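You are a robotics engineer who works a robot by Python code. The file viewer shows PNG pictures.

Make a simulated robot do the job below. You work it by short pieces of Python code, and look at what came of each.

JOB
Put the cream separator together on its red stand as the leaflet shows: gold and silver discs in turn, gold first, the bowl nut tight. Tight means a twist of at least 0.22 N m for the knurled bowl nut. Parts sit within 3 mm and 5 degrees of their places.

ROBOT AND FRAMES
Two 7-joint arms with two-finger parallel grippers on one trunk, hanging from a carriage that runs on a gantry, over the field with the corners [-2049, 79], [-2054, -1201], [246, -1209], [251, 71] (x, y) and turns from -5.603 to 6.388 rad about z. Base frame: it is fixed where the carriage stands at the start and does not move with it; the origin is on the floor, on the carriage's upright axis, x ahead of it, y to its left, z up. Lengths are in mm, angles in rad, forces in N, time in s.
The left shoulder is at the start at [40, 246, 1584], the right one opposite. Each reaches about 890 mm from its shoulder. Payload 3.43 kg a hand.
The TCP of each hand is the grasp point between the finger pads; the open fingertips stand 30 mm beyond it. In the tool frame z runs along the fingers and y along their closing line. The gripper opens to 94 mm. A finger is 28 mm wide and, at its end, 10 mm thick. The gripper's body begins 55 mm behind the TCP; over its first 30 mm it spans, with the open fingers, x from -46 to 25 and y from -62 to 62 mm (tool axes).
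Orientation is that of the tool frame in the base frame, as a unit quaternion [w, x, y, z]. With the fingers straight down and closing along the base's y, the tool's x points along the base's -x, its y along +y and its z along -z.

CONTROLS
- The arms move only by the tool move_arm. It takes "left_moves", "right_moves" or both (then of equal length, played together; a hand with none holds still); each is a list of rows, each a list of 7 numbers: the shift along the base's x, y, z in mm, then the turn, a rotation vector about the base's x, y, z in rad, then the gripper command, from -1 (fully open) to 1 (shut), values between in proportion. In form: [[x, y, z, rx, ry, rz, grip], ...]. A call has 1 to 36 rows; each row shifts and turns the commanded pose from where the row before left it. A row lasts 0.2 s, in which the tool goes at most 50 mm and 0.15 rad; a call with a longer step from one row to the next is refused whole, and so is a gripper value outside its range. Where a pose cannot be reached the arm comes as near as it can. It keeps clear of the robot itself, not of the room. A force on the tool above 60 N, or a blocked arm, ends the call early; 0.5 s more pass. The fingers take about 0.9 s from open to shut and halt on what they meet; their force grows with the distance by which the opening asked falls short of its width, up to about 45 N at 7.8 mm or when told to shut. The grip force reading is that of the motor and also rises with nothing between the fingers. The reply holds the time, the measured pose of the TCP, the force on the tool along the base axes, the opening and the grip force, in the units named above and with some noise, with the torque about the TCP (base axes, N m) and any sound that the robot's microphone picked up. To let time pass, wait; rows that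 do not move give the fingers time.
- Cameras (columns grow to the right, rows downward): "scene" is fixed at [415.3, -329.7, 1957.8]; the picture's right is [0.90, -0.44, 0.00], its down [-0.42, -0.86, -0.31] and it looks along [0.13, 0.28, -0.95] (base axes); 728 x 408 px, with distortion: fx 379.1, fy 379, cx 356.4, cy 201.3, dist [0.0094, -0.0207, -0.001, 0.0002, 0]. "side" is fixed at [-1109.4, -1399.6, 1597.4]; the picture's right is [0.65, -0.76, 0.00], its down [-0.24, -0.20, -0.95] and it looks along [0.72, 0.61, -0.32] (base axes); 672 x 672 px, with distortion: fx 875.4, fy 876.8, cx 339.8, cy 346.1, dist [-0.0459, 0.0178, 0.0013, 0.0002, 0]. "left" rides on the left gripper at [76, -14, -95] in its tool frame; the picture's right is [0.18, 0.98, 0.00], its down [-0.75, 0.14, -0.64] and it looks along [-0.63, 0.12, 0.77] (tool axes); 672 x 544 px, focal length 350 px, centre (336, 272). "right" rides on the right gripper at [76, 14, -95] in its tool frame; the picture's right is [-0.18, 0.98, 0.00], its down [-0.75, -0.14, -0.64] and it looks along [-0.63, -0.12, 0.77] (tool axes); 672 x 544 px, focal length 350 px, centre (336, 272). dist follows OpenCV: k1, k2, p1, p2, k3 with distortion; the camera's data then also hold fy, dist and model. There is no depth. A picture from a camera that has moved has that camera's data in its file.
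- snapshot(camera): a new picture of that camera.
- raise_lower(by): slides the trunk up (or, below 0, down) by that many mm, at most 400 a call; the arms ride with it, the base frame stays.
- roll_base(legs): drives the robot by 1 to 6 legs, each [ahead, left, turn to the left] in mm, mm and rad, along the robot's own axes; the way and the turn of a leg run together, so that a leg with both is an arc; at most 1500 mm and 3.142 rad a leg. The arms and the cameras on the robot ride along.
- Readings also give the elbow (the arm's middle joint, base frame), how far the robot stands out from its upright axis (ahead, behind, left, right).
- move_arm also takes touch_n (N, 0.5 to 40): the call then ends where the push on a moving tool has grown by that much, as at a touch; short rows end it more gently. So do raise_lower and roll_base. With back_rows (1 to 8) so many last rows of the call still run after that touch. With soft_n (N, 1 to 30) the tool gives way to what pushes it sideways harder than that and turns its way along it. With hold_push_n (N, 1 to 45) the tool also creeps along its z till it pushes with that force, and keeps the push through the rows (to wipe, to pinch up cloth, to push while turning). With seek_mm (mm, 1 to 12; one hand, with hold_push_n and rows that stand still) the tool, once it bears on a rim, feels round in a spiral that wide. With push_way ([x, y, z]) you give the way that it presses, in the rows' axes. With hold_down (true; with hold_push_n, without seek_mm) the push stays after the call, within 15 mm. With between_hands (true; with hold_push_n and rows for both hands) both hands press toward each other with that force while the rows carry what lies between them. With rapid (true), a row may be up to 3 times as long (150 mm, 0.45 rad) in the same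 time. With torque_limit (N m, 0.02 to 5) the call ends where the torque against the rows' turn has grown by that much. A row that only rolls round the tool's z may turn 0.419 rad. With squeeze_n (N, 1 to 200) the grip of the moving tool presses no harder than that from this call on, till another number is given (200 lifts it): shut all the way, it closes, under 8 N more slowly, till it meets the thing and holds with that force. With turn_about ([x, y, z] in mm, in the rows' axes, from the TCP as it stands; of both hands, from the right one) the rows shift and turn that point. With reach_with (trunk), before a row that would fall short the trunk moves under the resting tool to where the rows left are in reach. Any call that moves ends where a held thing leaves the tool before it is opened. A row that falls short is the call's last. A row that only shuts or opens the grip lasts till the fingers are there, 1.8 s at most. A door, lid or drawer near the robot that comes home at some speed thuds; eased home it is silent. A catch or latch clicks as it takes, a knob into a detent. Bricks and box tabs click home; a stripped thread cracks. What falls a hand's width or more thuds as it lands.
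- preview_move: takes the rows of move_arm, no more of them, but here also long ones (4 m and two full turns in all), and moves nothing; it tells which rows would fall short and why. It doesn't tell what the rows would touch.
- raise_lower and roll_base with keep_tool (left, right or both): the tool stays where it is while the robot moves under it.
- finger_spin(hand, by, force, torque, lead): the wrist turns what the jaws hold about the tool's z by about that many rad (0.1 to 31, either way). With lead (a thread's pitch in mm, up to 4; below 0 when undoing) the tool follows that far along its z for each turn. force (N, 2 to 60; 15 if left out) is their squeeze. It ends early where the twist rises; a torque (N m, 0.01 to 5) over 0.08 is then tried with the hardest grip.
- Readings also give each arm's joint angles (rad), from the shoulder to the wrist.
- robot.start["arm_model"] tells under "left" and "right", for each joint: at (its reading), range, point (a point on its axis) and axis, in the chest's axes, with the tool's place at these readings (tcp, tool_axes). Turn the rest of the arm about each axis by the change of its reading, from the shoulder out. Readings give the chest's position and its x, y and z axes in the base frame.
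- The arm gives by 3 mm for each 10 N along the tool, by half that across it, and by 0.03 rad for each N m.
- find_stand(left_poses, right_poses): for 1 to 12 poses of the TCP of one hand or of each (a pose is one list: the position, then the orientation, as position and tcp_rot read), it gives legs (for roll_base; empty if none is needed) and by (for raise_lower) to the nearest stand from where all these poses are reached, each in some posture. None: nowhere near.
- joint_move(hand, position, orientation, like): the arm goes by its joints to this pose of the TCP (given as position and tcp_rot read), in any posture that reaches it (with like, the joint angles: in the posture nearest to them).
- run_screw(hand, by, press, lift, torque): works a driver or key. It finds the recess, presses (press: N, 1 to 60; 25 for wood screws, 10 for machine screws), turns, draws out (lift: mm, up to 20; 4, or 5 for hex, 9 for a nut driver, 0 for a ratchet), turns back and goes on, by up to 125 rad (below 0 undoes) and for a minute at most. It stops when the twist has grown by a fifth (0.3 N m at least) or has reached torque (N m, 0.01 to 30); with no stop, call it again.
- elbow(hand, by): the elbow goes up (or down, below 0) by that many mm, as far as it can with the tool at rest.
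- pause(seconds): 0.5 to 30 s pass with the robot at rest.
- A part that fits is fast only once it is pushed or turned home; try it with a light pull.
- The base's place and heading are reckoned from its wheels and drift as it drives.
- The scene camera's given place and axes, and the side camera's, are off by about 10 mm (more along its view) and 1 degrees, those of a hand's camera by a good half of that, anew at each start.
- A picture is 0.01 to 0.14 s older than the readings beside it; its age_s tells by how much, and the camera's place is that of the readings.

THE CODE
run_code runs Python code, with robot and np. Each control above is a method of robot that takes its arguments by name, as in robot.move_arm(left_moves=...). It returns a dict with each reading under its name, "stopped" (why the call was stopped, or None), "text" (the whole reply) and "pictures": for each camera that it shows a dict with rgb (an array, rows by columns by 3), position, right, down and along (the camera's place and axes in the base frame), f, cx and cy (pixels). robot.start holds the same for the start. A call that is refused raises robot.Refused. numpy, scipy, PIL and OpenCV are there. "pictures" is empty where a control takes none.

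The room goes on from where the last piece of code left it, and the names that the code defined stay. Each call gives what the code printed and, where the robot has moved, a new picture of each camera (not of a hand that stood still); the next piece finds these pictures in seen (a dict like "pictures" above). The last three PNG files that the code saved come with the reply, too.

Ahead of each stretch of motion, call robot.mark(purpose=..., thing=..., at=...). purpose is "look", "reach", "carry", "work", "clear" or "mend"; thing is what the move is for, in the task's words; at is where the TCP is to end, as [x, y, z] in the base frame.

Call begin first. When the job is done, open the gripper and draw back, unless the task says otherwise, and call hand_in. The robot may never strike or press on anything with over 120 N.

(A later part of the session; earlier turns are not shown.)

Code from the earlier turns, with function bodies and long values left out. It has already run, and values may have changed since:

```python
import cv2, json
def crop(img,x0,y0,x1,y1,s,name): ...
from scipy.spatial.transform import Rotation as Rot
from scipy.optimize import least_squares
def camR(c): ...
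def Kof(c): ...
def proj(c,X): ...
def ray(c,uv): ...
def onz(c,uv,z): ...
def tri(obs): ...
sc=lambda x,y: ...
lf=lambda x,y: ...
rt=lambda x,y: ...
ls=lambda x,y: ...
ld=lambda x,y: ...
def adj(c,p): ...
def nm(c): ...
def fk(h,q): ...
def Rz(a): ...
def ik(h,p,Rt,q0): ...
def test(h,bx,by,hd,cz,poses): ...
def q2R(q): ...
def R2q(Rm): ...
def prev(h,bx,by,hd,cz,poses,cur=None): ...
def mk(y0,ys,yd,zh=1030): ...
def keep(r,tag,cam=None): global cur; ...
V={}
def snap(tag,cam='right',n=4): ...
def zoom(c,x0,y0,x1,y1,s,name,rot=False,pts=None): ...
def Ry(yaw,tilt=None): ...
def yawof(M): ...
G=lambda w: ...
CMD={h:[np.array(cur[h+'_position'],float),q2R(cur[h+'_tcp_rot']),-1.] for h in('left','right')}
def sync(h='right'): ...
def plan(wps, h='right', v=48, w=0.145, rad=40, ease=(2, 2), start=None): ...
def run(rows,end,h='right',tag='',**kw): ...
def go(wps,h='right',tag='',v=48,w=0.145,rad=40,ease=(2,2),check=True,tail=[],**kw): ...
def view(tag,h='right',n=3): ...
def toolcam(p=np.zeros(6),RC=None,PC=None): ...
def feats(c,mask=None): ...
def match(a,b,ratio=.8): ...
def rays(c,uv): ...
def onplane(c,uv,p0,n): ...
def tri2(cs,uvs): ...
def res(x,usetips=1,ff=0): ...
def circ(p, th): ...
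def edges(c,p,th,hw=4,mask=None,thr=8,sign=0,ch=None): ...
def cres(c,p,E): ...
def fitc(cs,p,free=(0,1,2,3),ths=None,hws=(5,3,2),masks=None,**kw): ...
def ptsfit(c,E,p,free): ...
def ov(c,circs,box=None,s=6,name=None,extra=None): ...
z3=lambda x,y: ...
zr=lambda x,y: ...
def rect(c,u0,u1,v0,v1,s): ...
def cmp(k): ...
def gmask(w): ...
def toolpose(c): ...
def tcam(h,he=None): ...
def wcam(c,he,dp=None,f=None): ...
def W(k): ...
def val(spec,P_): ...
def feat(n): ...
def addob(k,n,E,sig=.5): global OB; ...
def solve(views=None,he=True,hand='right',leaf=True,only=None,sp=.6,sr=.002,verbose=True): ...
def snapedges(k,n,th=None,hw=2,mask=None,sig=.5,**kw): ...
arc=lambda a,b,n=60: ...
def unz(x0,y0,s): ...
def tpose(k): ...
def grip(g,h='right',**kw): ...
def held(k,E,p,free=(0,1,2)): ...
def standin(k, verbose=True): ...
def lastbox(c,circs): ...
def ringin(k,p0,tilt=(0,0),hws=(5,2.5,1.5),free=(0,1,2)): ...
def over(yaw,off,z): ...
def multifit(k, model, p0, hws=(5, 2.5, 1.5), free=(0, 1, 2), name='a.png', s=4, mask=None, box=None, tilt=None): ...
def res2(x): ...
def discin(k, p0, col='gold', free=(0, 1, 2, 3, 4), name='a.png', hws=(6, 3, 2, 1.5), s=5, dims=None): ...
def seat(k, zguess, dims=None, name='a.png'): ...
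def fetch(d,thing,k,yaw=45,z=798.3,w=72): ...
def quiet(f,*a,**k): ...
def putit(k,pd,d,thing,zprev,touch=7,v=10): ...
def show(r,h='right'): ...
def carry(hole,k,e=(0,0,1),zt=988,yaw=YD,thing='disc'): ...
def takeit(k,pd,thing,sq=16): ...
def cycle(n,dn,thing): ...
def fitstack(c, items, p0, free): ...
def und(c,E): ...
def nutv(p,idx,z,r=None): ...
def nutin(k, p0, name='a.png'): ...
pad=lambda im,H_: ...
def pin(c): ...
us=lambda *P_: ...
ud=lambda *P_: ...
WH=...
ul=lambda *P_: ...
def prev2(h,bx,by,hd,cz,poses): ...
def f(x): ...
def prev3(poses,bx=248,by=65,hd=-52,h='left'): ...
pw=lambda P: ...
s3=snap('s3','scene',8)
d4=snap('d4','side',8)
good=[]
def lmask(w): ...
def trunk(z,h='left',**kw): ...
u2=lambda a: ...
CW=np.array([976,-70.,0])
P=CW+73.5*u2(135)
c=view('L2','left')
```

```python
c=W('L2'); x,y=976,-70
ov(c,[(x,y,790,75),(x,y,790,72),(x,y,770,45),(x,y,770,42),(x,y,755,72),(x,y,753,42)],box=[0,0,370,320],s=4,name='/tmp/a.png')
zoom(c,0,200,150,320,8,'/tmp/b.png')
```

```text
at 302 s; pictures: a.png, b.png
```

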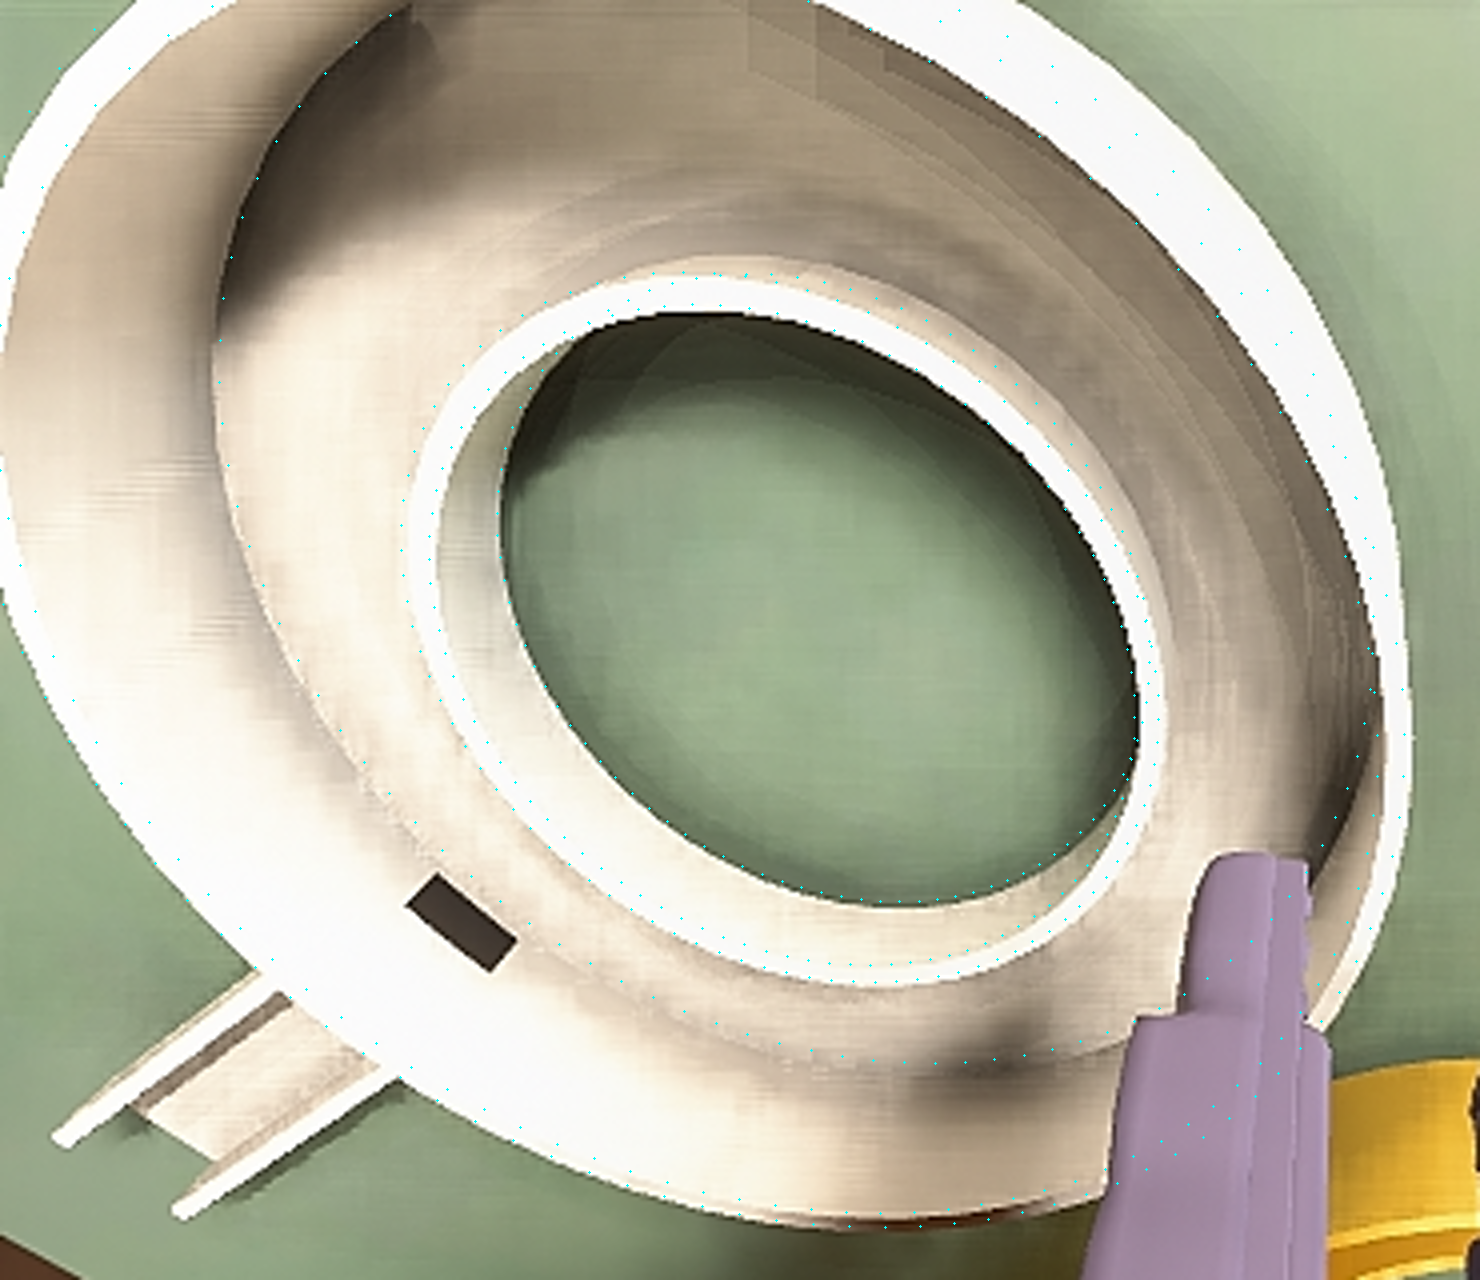

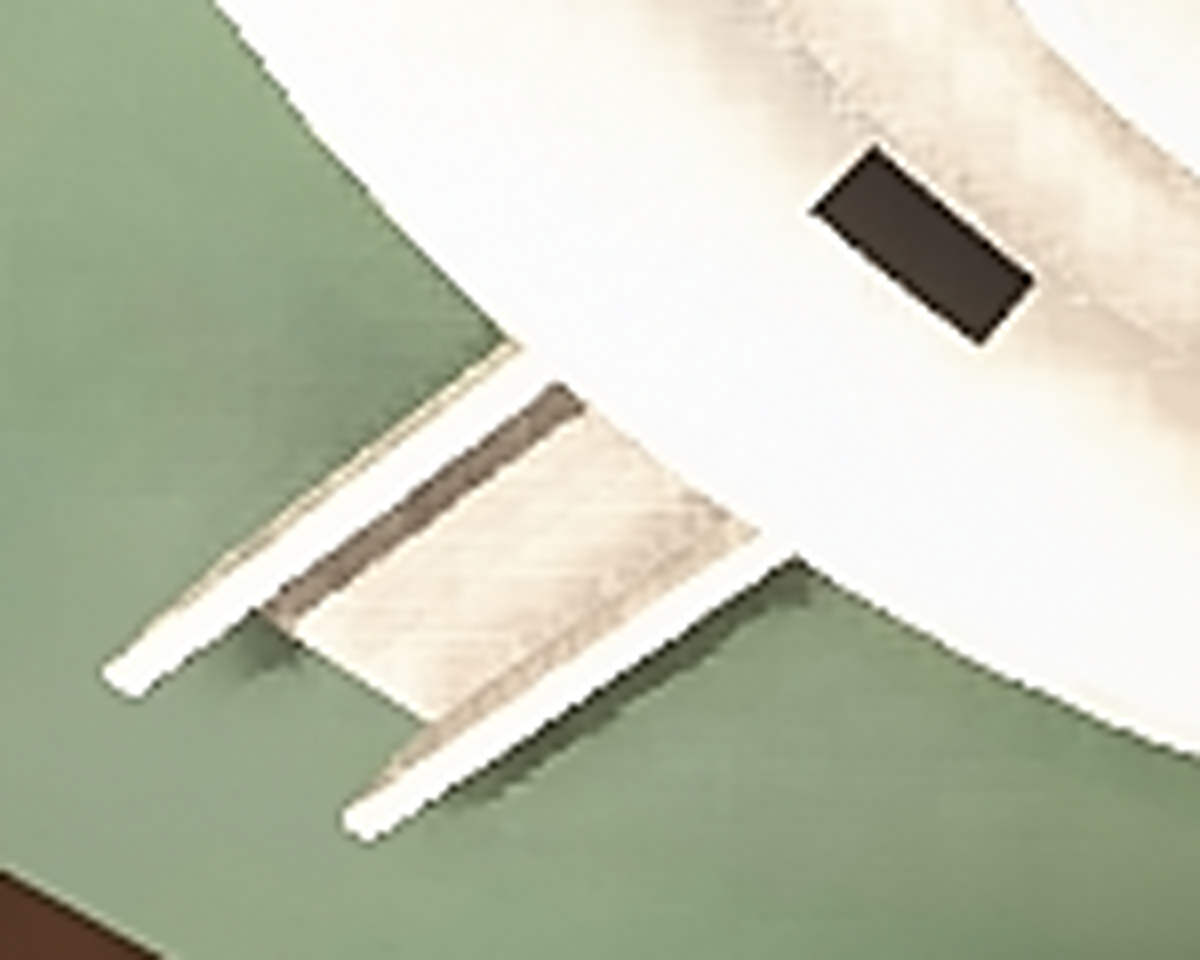

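```python
def frameof(p):  # p: x,y,z,tx,ty
    return np.array(p[:3]),Rot.from_rotvec([p[3],p[4],0]).as_matrix()
def hidden(cam,X,occ,eps=1.0):
    # occ: list of (p5, kind, a, b, c): 'cyl' r,z0,z1 ; 'ann' z,r0,r1
    hid=np.zeros(len(X),bool)
    for p,kind,a,b,cc in occ:
        o,M=frameof(p); A=(X-o)@M; B=(np.array(cam['position'])-o)@M; d=B-A; L=np.linalg.norm(d,axis=1); d=d/L[:,None]
        if kind=='cyl':
            qa=d[:,0]**2+d[:,1]**2; qb=A[:,0]*d[:,0]+A[:,1]*d[:,1]; qc=A[:,0]**2+A[:,1]**2-a*a; D=qb*qb-qa*qc
            for sg in(-1,1):
                t=(-qb+sg*np.sqrt(np.maximum(D,0)))/qa; z=A[:,2]+t*d[:,2]; hid|=(D>0)&(t>eps)&(t<L)&(z>b)&(z<cc)
        else:
            t=(a-A[:,2])/d[:,2]; r=np.linalg.norm(A[:,:2]+t[:,None]*d[:,:2],axis=1); hid|=(t>eps)&(t<L)&(r>b)&(r<cc)
    return hid
def C6(p,dz,r):
    o,M=frameof(p); return np.r_[o+M[:,2]*dz,r,p[3],p[4]]
PAN=dict(ro=75.,ri=72.,zb=-37.,zf=-35.,zc=-20.,rc=45.,rci=42.,zcb=-37.)
def pancirc(S): return [(0,S['ro']),(0,S['ri']),(S['zb'],S['ro']),(S['zf'],S['ri']),(S['zc'],S['rc']),(S['zc'],S['rci']),(S['zcb'],S['rci']),(S['zf'],S['rc'])]
def panocc(p,S,m=1.2): return [(p,'cyl',S['ro'],S['zb']-m,m),(p,'cyl',S['ri'],S['zb'],m),(p,'cyl',S['rc'],S['zf'],S['zc']+m),(p,'cyl',S['rci'],S['zcb']-m,S['zc']+m),(p,'ann',S['zf']-.3,S['rci']+.1,S['ro']-.1)]
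TH2=np.linspace(0,2*np.pi,180,endpoint=False)
def visth(c,p,dz,r,occ,eps=3.):
    return TH2[~hidden(c,circ(C6(p,dz,r),TH2),occ,eps)]
def gfit(ks,p0,S,circf,occf,free=(0,1,2),sfree=(),hws=(4,2.5,1.5),use=None,extra=[],name='/tmp/a.png',s=3,thr=10,box=None,emask=None,**kw):
    p=np.array(p0,float); S=dict(S); free=list(free); cs=[W(k) for k in ks]; ms=[lmask(V[k]['w']) if emask is None else lmask(V[k]['w'])&emask for k in ks]
    use=list(range(len(circf(S)))) if use is None else use
    for hw in hws:
        occ=occf(p,S)+extra; Es=[]
        for c,m in zip(cs,ms):
            Es.append([])
            for i in use:
                dz,r=circf(S)[i]; th=visth(c,p,dz,r,occ)
                if len(th):
                    X=circ(C6(p,dz,r),th); u=proj(c,X); th=th[((X-c['position'])@c['along']>20)&(u[:,0]>0)&(u[:,0]<672)&(u[:,1]>0)&(u[:,1]<544)]
                Es[-1].append(edges(c,C6(p,dz,r),th,hw,m,thr=thr,**kw) if len(th) else np.zeros((0,2)))
        def f(x,det=False):
            q=p.copy(); q[free]=x[:len(free)]; S2=dict(S); S2.update(zip(sfree,x[len(free):])); cc=circf(S2)
            out=[cres(c,C6(q,*cc[i]),E) for c,EE in zip(cs,Es) for i,E in zip(use,EE)]
            return out if det else np.concatenate(out)
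        so=least_squares(f,np.r_[p[free],[S[k] for k in sfree]],loss='cauchy',f_scale=.4,x_scale='jac'); p[free]=so.x[:len(free)]; S.update(zip(sfree,so.x[len(free):]))
    out=f(so.x,True); pt,Rt=tpose(ks[-1])
    print(ks,'p',p[:3].round(2),'tilt deg',np.degrees(p[3:]).round(2),{k:round(float(S[k]),2) for k in sfree},'in tool',(Rt.T@(p[:3]-pt)).round(2),'med %.2f'%np.median(np.abs(so.fun)))
    print('   ',[(len(o),round(float(np.median(o)),1) if len(o) else None) for o in out])
    if name:
        Q=np.vstack([proj(cs[-1],circ(C6(p,*circf(S)[i]),visth(cs[-1],p,*circf(S)[i],occf(p,S)+extra))) for i in use if len(visth(cs[-1],p,*circf(S)[i],occf(p,S)+extra))])
        Q=Q[(Q[:,0]>0)&(Q[:,0]<672)&(Q[:,1]>0)&(Q[:,1]<544)]
        b=box or [int(max(0,Q[:,0].min()-12)),int(max(0,Q[:,1].min()-12)),int(min(672,Q[:,0].max()+12)),int(min(544,Q[:,1].max()+12))]
        zoom(cs[-1],*b,s,name,pts=Q)
    return p,S
pW,SW=gfit(['L2'],[976,-70,790,0,0],PAN,pancirc,panocc,free=(0,1,2),sfree=('ri','zb','zf','zc','rc','rci','zcb'),s=4)
p1,_=gfit(['L1'],pW,SW,pancirc,panocc,free=(0,1),name='/tmp/b.png',s=6,hws=(3,2,1.5))
p2,S2=gfit(['L1','L2'],pW,SW,pancirc,panocc,free=(0,1,2),sfree=('ro','ri','zb','zf','zc','rc','rci','zcb'),name=None,hws=(2,1.5))
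cmp('L1');cmp('L2')
```

```text
['L2'] p [975.46 -69.27 790.66] tilt deg [0. 0.] {'ri': 72.07, 'zb': -36.11, 'zf': -32.93, 'zc': -20.05, 'rc': 45.02, 'rci': 41.85, 'zcb': -35.97} in tool [  0.9  -74.38  53.54] med 0.11
    [(80, -0.0), (83, -0.0), (28, -0.0), (69, 0.0), (176, -0.0), (142, 0.0), (109, -0.0), (67, 0.1)]
['L1'] p [976.32 -71.65 790.66] tilt deg [0. 0.] {} in tool [-53.83 247.17 288.7 ] med 0.14
    [(126, -0.2), (101, 0.1), (77, -0.2), (69, -0.0), (159, -0.1), (131, 0.1), (87, 0.0), (74, -0.1)]
['L1', 'L2'] p [974.14 -69.56 792.69] tilt deg [0. 0.] {'ro': 73.92, 'ri': 71.1, 'zb': -36.64, 'zf': -32.58, 'zc': -19.83, 'rc': 44.4, 'rci': 41.29, 'zcb': -35.56} in tool [  2.04 -73.65  51.51] med 0.21
    [(88, 0.0), (74, -1.2), (40, -0.4), (46, -0.0), (115, 0.4), (83, -0.9), (61, -0.1), (74, -0.5), (80, -0.0), (83, 0.1), (28, 0.1), (69, -0.0), (176, -0.1), (141, 0.1), (108, -0.0), (68, 0.1)]
L1 cam-pose [ 755.212 -194.917 1079.199] cmd-cam [ 0.988 -0.183 -0.799] read-cam [ 0.988 -0.183 -0.799] rot cmd-cam [0.052 0.756 0.505] rot read-cam [0.052 0.756 0.505]
L2 cam-pose [923.553 -16.209 844.425] cmd-cam [ 0.475 -1.818  0.575] read-cam [-0.353  0.409 -1.525] rot cmd-cam [-0.212 -4.035 -3.063] rot read-cam [0.104 0.427 0.044]
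at 302 s; pictures: a.png, b.png
```

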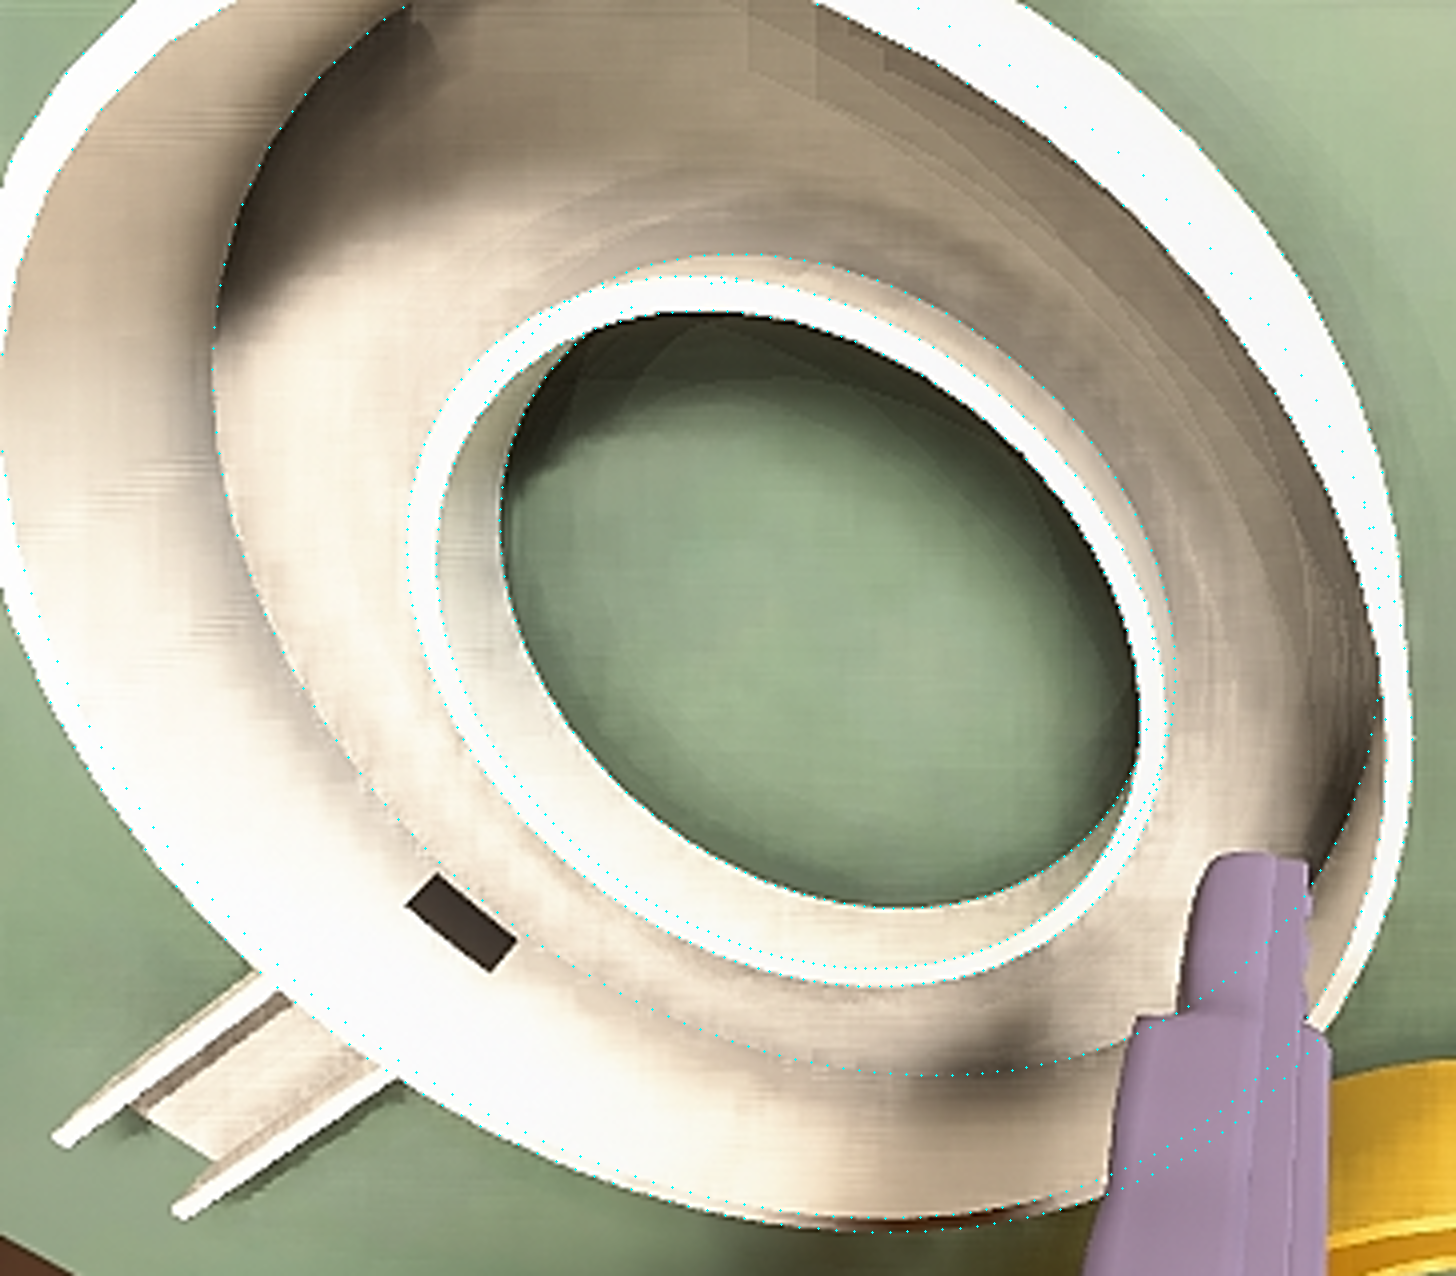

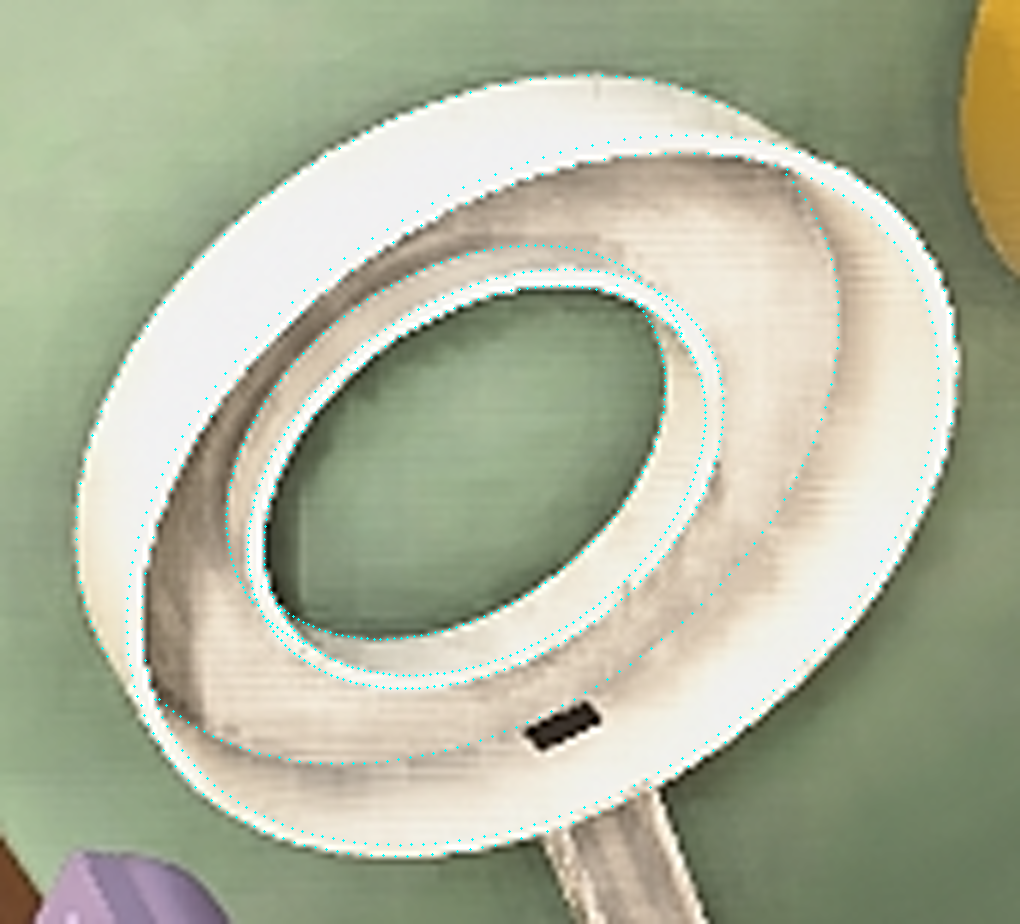

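```python
PAN=dict(ro=75.,ri=72.,zb=-36.,zf=-33.,zc=-20.,rc=45.,rci=41.9,zcb=-36.)
def oncyl(c,uv,p,r,far=True):
    o,M=frameof(p); B=(np.array(c['position'])-o)@M; d=rays(c,np.array(uv,float))@M
    qa=d[:,0]**2+d[:,1]**2; qb=B[0]*d[:,0]+B[1]*d[:,1]; qc=B[0]**2+B[1]**2-r*r; t=(-qb+(1 if far else -1)*np.sqrt(qb*qb-qa*qc))/qa
    X=B+t[:,None]*d; return np.c_[np.degrees(np.arctan2(X[:,1],X[:,0])),X[:,2]]
c=W('L2'); uz=unz(0,200,8)
a=oncyl(c,uz((875,145),(810,210),(980,345),(1035,280)),pW,71.5); print(a,a[:,0].mean())
a1=oncyl(W('L1'),unz(450,90,6)((548,772),(565,795),(627,765),(612,743)),p1,71.5); print(a1,a1[:,0].mean())
for z in(762,766,770):
    T2=np.array([onz(c,u,z) for u in uz((122,682),(362,825))]); m=T2.mean(0)-pW[:3]; print(z,np.linalg.norm(T2[0]-T2[1]),np.linalg.norm(m[:2]),np.degrees(np.arctan2(m[1],m[0])))
for u,v in zip(uz((122,682),(362,825)),unz(450,90,6)((652,1040),(740,1003))): print(tri([(c,u),(W('L1'),v)]))
pt,Rt=tpose('L2'); off=CMD['left'][0]-pt; print(off)
P=pW[:3]*[1,1,0]+73.4*u2(135)+0.5*off*[1,1,0]
r=go([(P+[0,0,815],None,None),(P+[0,0,795],None,None)],'left',v=20,ease=(1,2),touch_n=6)
c=view('L3','left'); pW3,_=gfit(['L3'],pW,PAN,pancirc,panocc,s=3)
```

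```text
[[ -7.497 -30.466]
 [ -7.58  -21.574]
 [  3.39  -21.722]
 [  3.457 -30.286]] -2.0573949864978327
[[ -7.415 -30.125]
 [ -7.742 -20.733]
 [  2.789 -20.785]
 [  3.378 -29.364]] -2.247716273558974
762 20.085867284014302 167.98401528629785 -1.4978232785350387
766 19.62291522170496 161.8950103194369 -1.6958639881323114
770 19.1599631593956 155.80809069593218 -1.9093810410501446
(array([1135.927,  -84.321,  766.436]), array([-0.253, -0.785,  1.616, -0.02 ]))
(array([1135.796,  -64.776,  766.803]), array([-0.304, -0.566,  1.159, -0.277]))
[ 0.475 -1.818  0.575]
t 304.8 stop None | p [924.0, -17.2, 795.6] yaw 45.0 z [-0.001, 0.002, -1.0] F [0.3, -0.2, -0.3] T [0.01, -0.01, -0.01] w 22.3 gf 0.0 chest z 1410.3
['L3'] p [976.16 -70.05 790.76] tilt deg [0. 0.] {} in tool [  0.8  -73.81   4.91] med 0.13
    [(40, 0.0), (58, -0.3), (30, 0.1), (47, -0.2), (157, 0.0), (137, 0.0), (100, 0.0), (66, 0.2)]
at 305 s; pictures: scene, left, side, a.png
```

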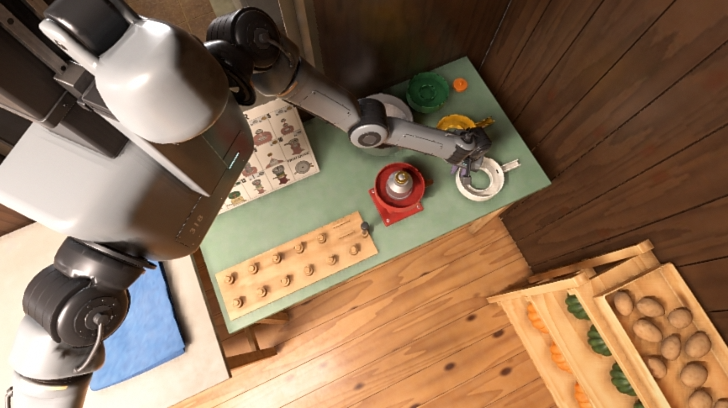

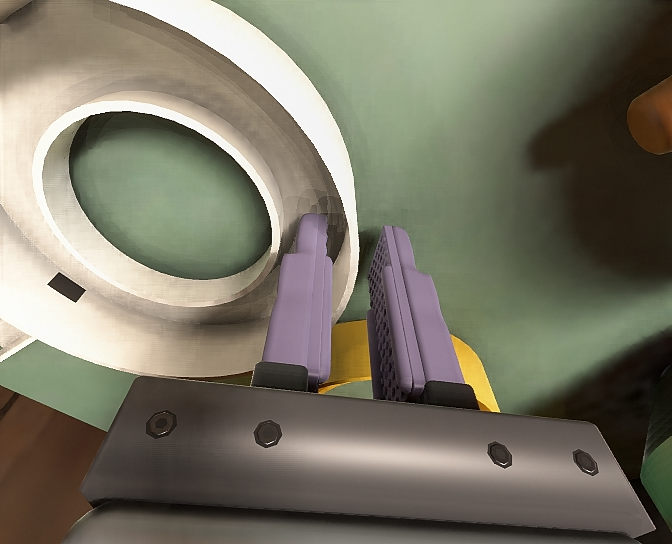

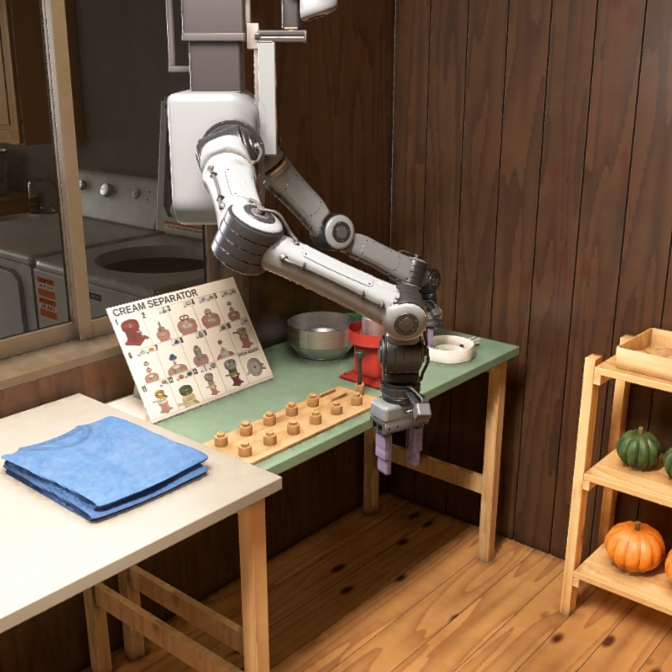

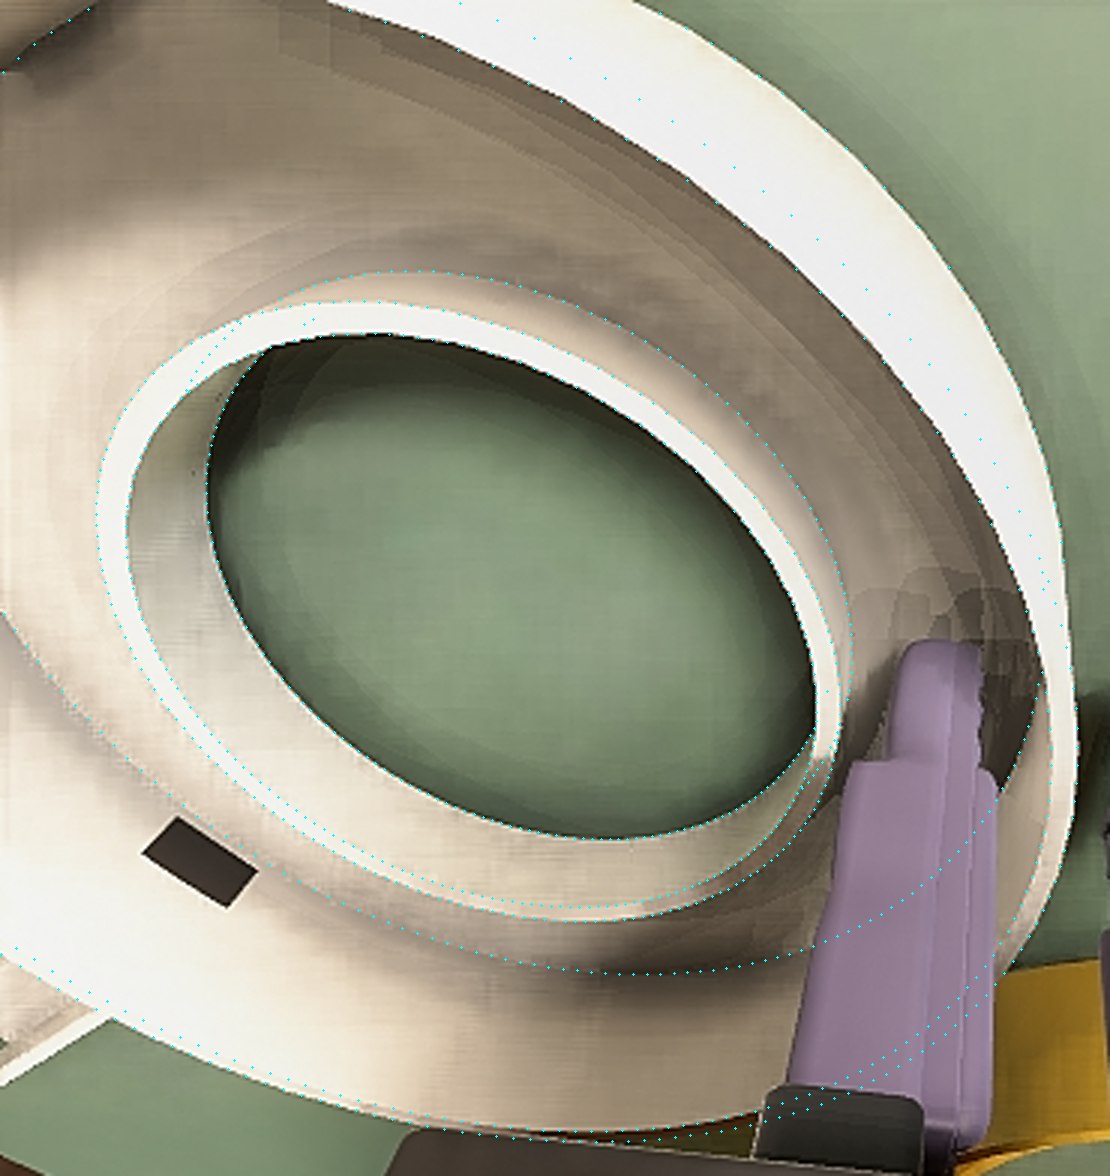

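```python
grip(1,'left',squeeze_n=38)
robot.mark(purpose='carry',thing='white spout',at=[759,-42,933])
trunk(1545)
c=view('L4','left'); pt,Rt=tpose('L4'); p0=np.r_[pt+Rt@[0.8,-73.5,5],0,0]
pW4,_=gfit(['L4'],p0,PAN,pancirc,panocc,free=(0,1,2,3,4),hws=(10,5,2.5,1.5),s=3)
```

```text
t 305.8 stop None | p [924.0, -17.3, 795.6] yaw 45.0 z [-0.003, 0.003, -1.0] F [-0.4, 0.5, 3.7] T [0.06, 0.07, 0.03] w 5.1 gf 39.8 chest z 1410.4
t 307.8 stop the held thing left the tool; the commanded pose is now the measured one | p [923.6, -15.5, 897.9] yaw 45.2 z [-0.003, 0.001, -1.0] F [-0.7, 1.1, -0.8] T [-0.06, -0.03, 0.0] w 0.0 gf 0.0 chest z 1506.1
   >> stopped: the held thing left the tool; the commanded pose is now the measured one
['L4'] p [971.95 -64.84 898.02] tilt deg [-7.38  0.86] {} in tool [  0.87 -69.81   0.42] med 0.51
    [(14, 0.4), (14, -0.1), (14, -0.1), (13, -0.1), (15, 0.1), (4, 0.2), (5, -0.7), (9, 0.6)]
at 308 s; pictures: scene, right, left, side, a.png
```

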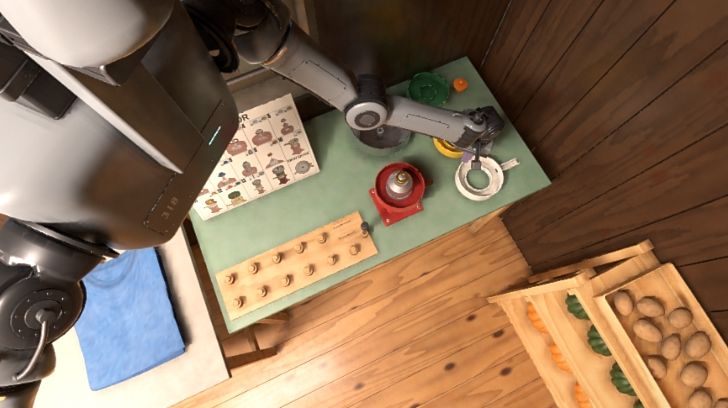

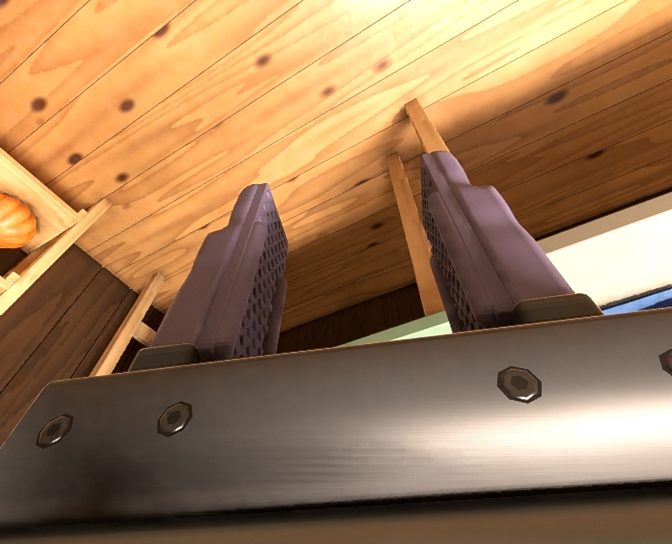

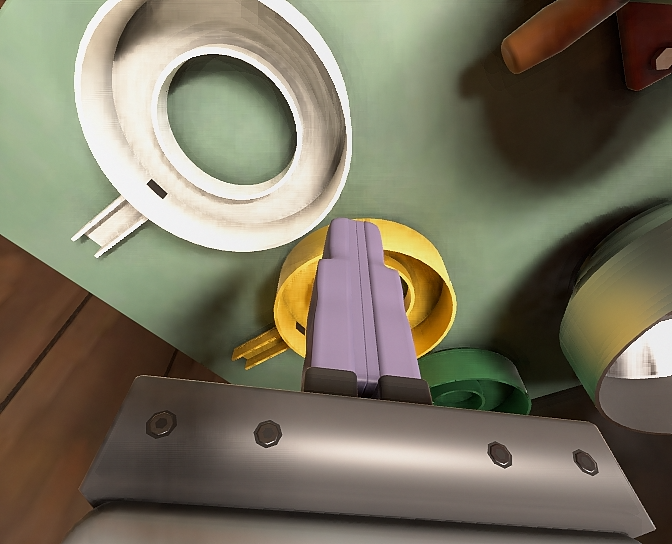

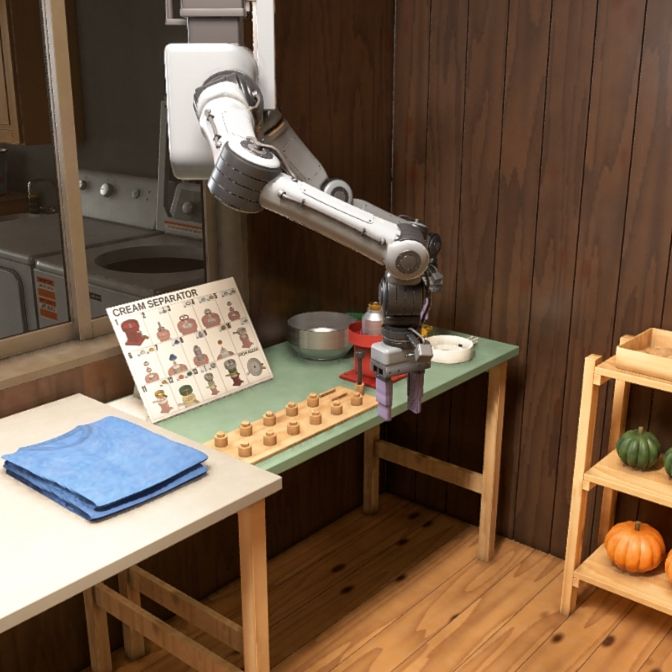

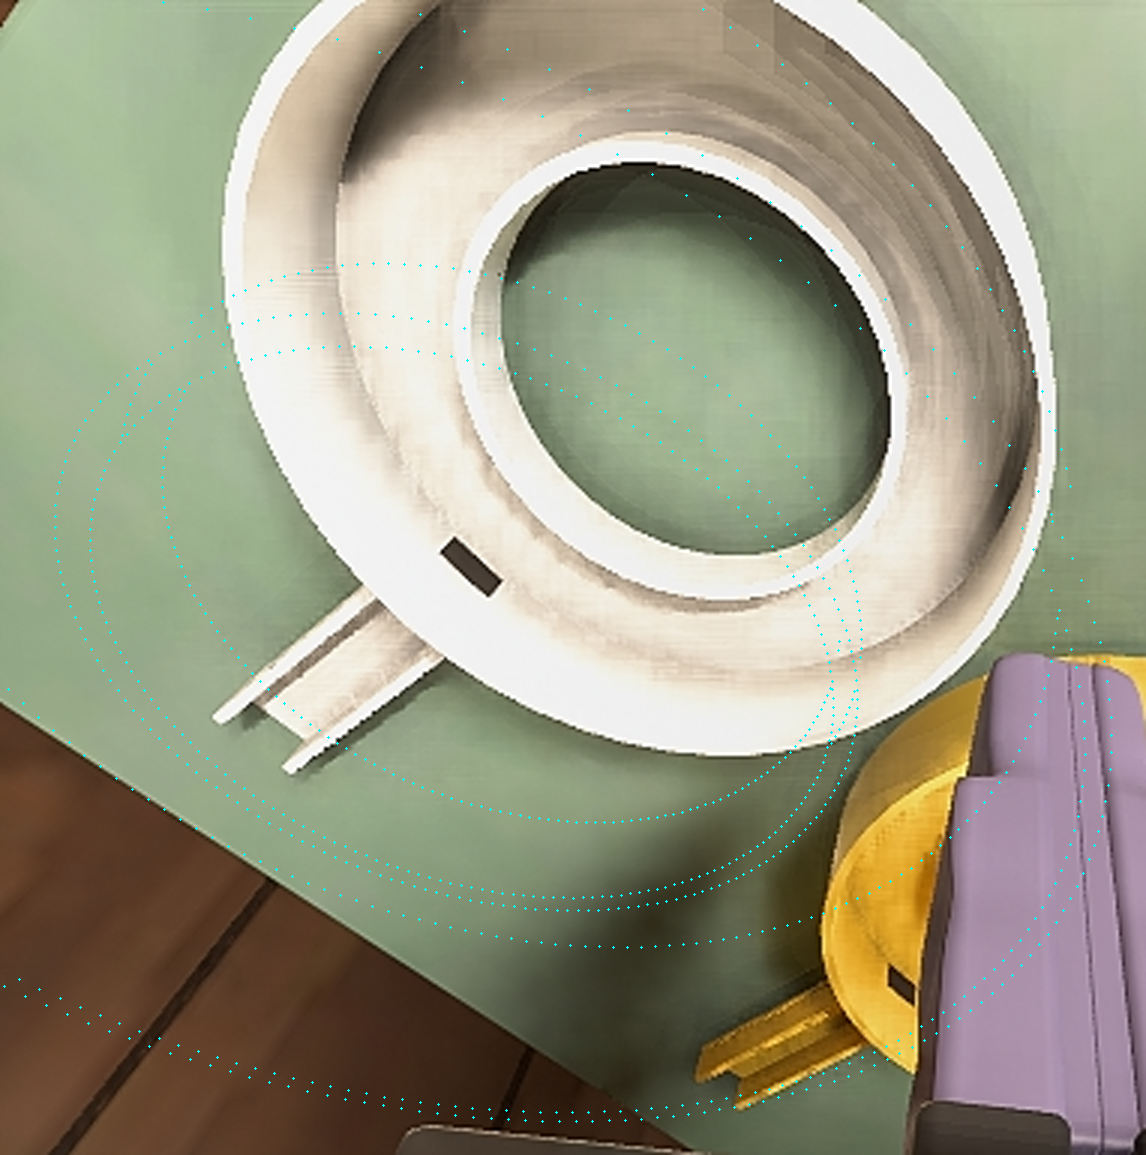

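```python
print(cur['text'])
pW4,_=gfit(['L4'],pW,PAN,pancirc,panocc,free=(0,1,2),hws=(12,8,4,2.5,1.5),s=4)
pW4t,_=gfit(['L4'],pW4,PAN,pancirc,panocc,free=(0,1,2,3,4),hws=(2,1.5),name=None)
a=oncyl(W('L4'),unz(0,0,3)((455,537),(441,551),(490,597),(503,581)),pW4,71.5); print(a,a[:,0].mean())
zoom(V['L4'],290,200,450,420,5,'/tmp/b.png'); zoom(V['L1'],420,220,620,430,5,'/tmp/c.png')
```

```text
time: 307.8
left_position: [923.6, -15.5, 897.9]
left_tcp_rot: [-0.001, -0.384, 0.923, 0.001]
left_force: [-0.7, 1.1, -0.8]
left_wrist_torque: [-0.06, -0.03, 0.0]
left_gripper_width: 0.0
left_grasp_force: 0.0
left_joint angles: [0.59, 0.164, 0.503, 0.616, 0.407, -1.183, 0.747]
left_elbow: [620.1, 83.3, 1245.6]
right_position: [44.9, -566.9, 1028.2]
right_tcp_rot: [0.006, -0.586, 0.81, -0.002]
right_force: [0.2, 0.5, 0.3]
right_wrist_torque: [-0.04, 0.03, 0.02]
right_gripper_width: 52.6
right_grasp_force: 0.0
right_joint angles: [0.372, 1.328, -0.806, 1.527, -1.131, -0.194, -0.482]
right_elbow: [-144.2, -392.8, 1419.2]
trunk travel left (down, up): [-660.0, 121.0]
robot x, y, heading: [220.8, 54.2, -0.845]
stands out: [578.0, 94.0, 533.0, 646.0]
chest position: [218.8, 59.6, 1506.1]
chest axes: [[0.6626, -0.7489, -0.0011], [0.7489, 0.6626, 0.0002], [0.0005, -0.0009, 1.0]]
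stopped: the held thing left the tool; the commanded pose is now the measured one
['L4'] p [976.84 -67.45 787.01] tilt deg [0. 0.] {} in tool [ -0.76 -75.46 111.4 ] med 0.62
    [(112, -0.0), (34, 0.5), (5, 0.1), (84, -0.4), (105, 0.9), (52, -0.0), (82, 0.2), (63, 0.2)]
['L4'] p [977.04 -67.47 789.89] tilt deg [-0.42  2.99] {} in tool [ -0.89 -75.6  108.53] med 0.49
    [(112, -0.3), (52, -0.3), (3, 0.5), (76, -0.8), (127, 0.5), (59, 0.3), (127, 0.1), (60, 0.8)]
[[ -6.052 -30.91 ]
 [ -6.164 -23.202]
 [  5.083 -22.848]
 [  5.122 -31.075]] -0.5029434759801477
at 308 s; pictures: a.png, b.png, c.png
```

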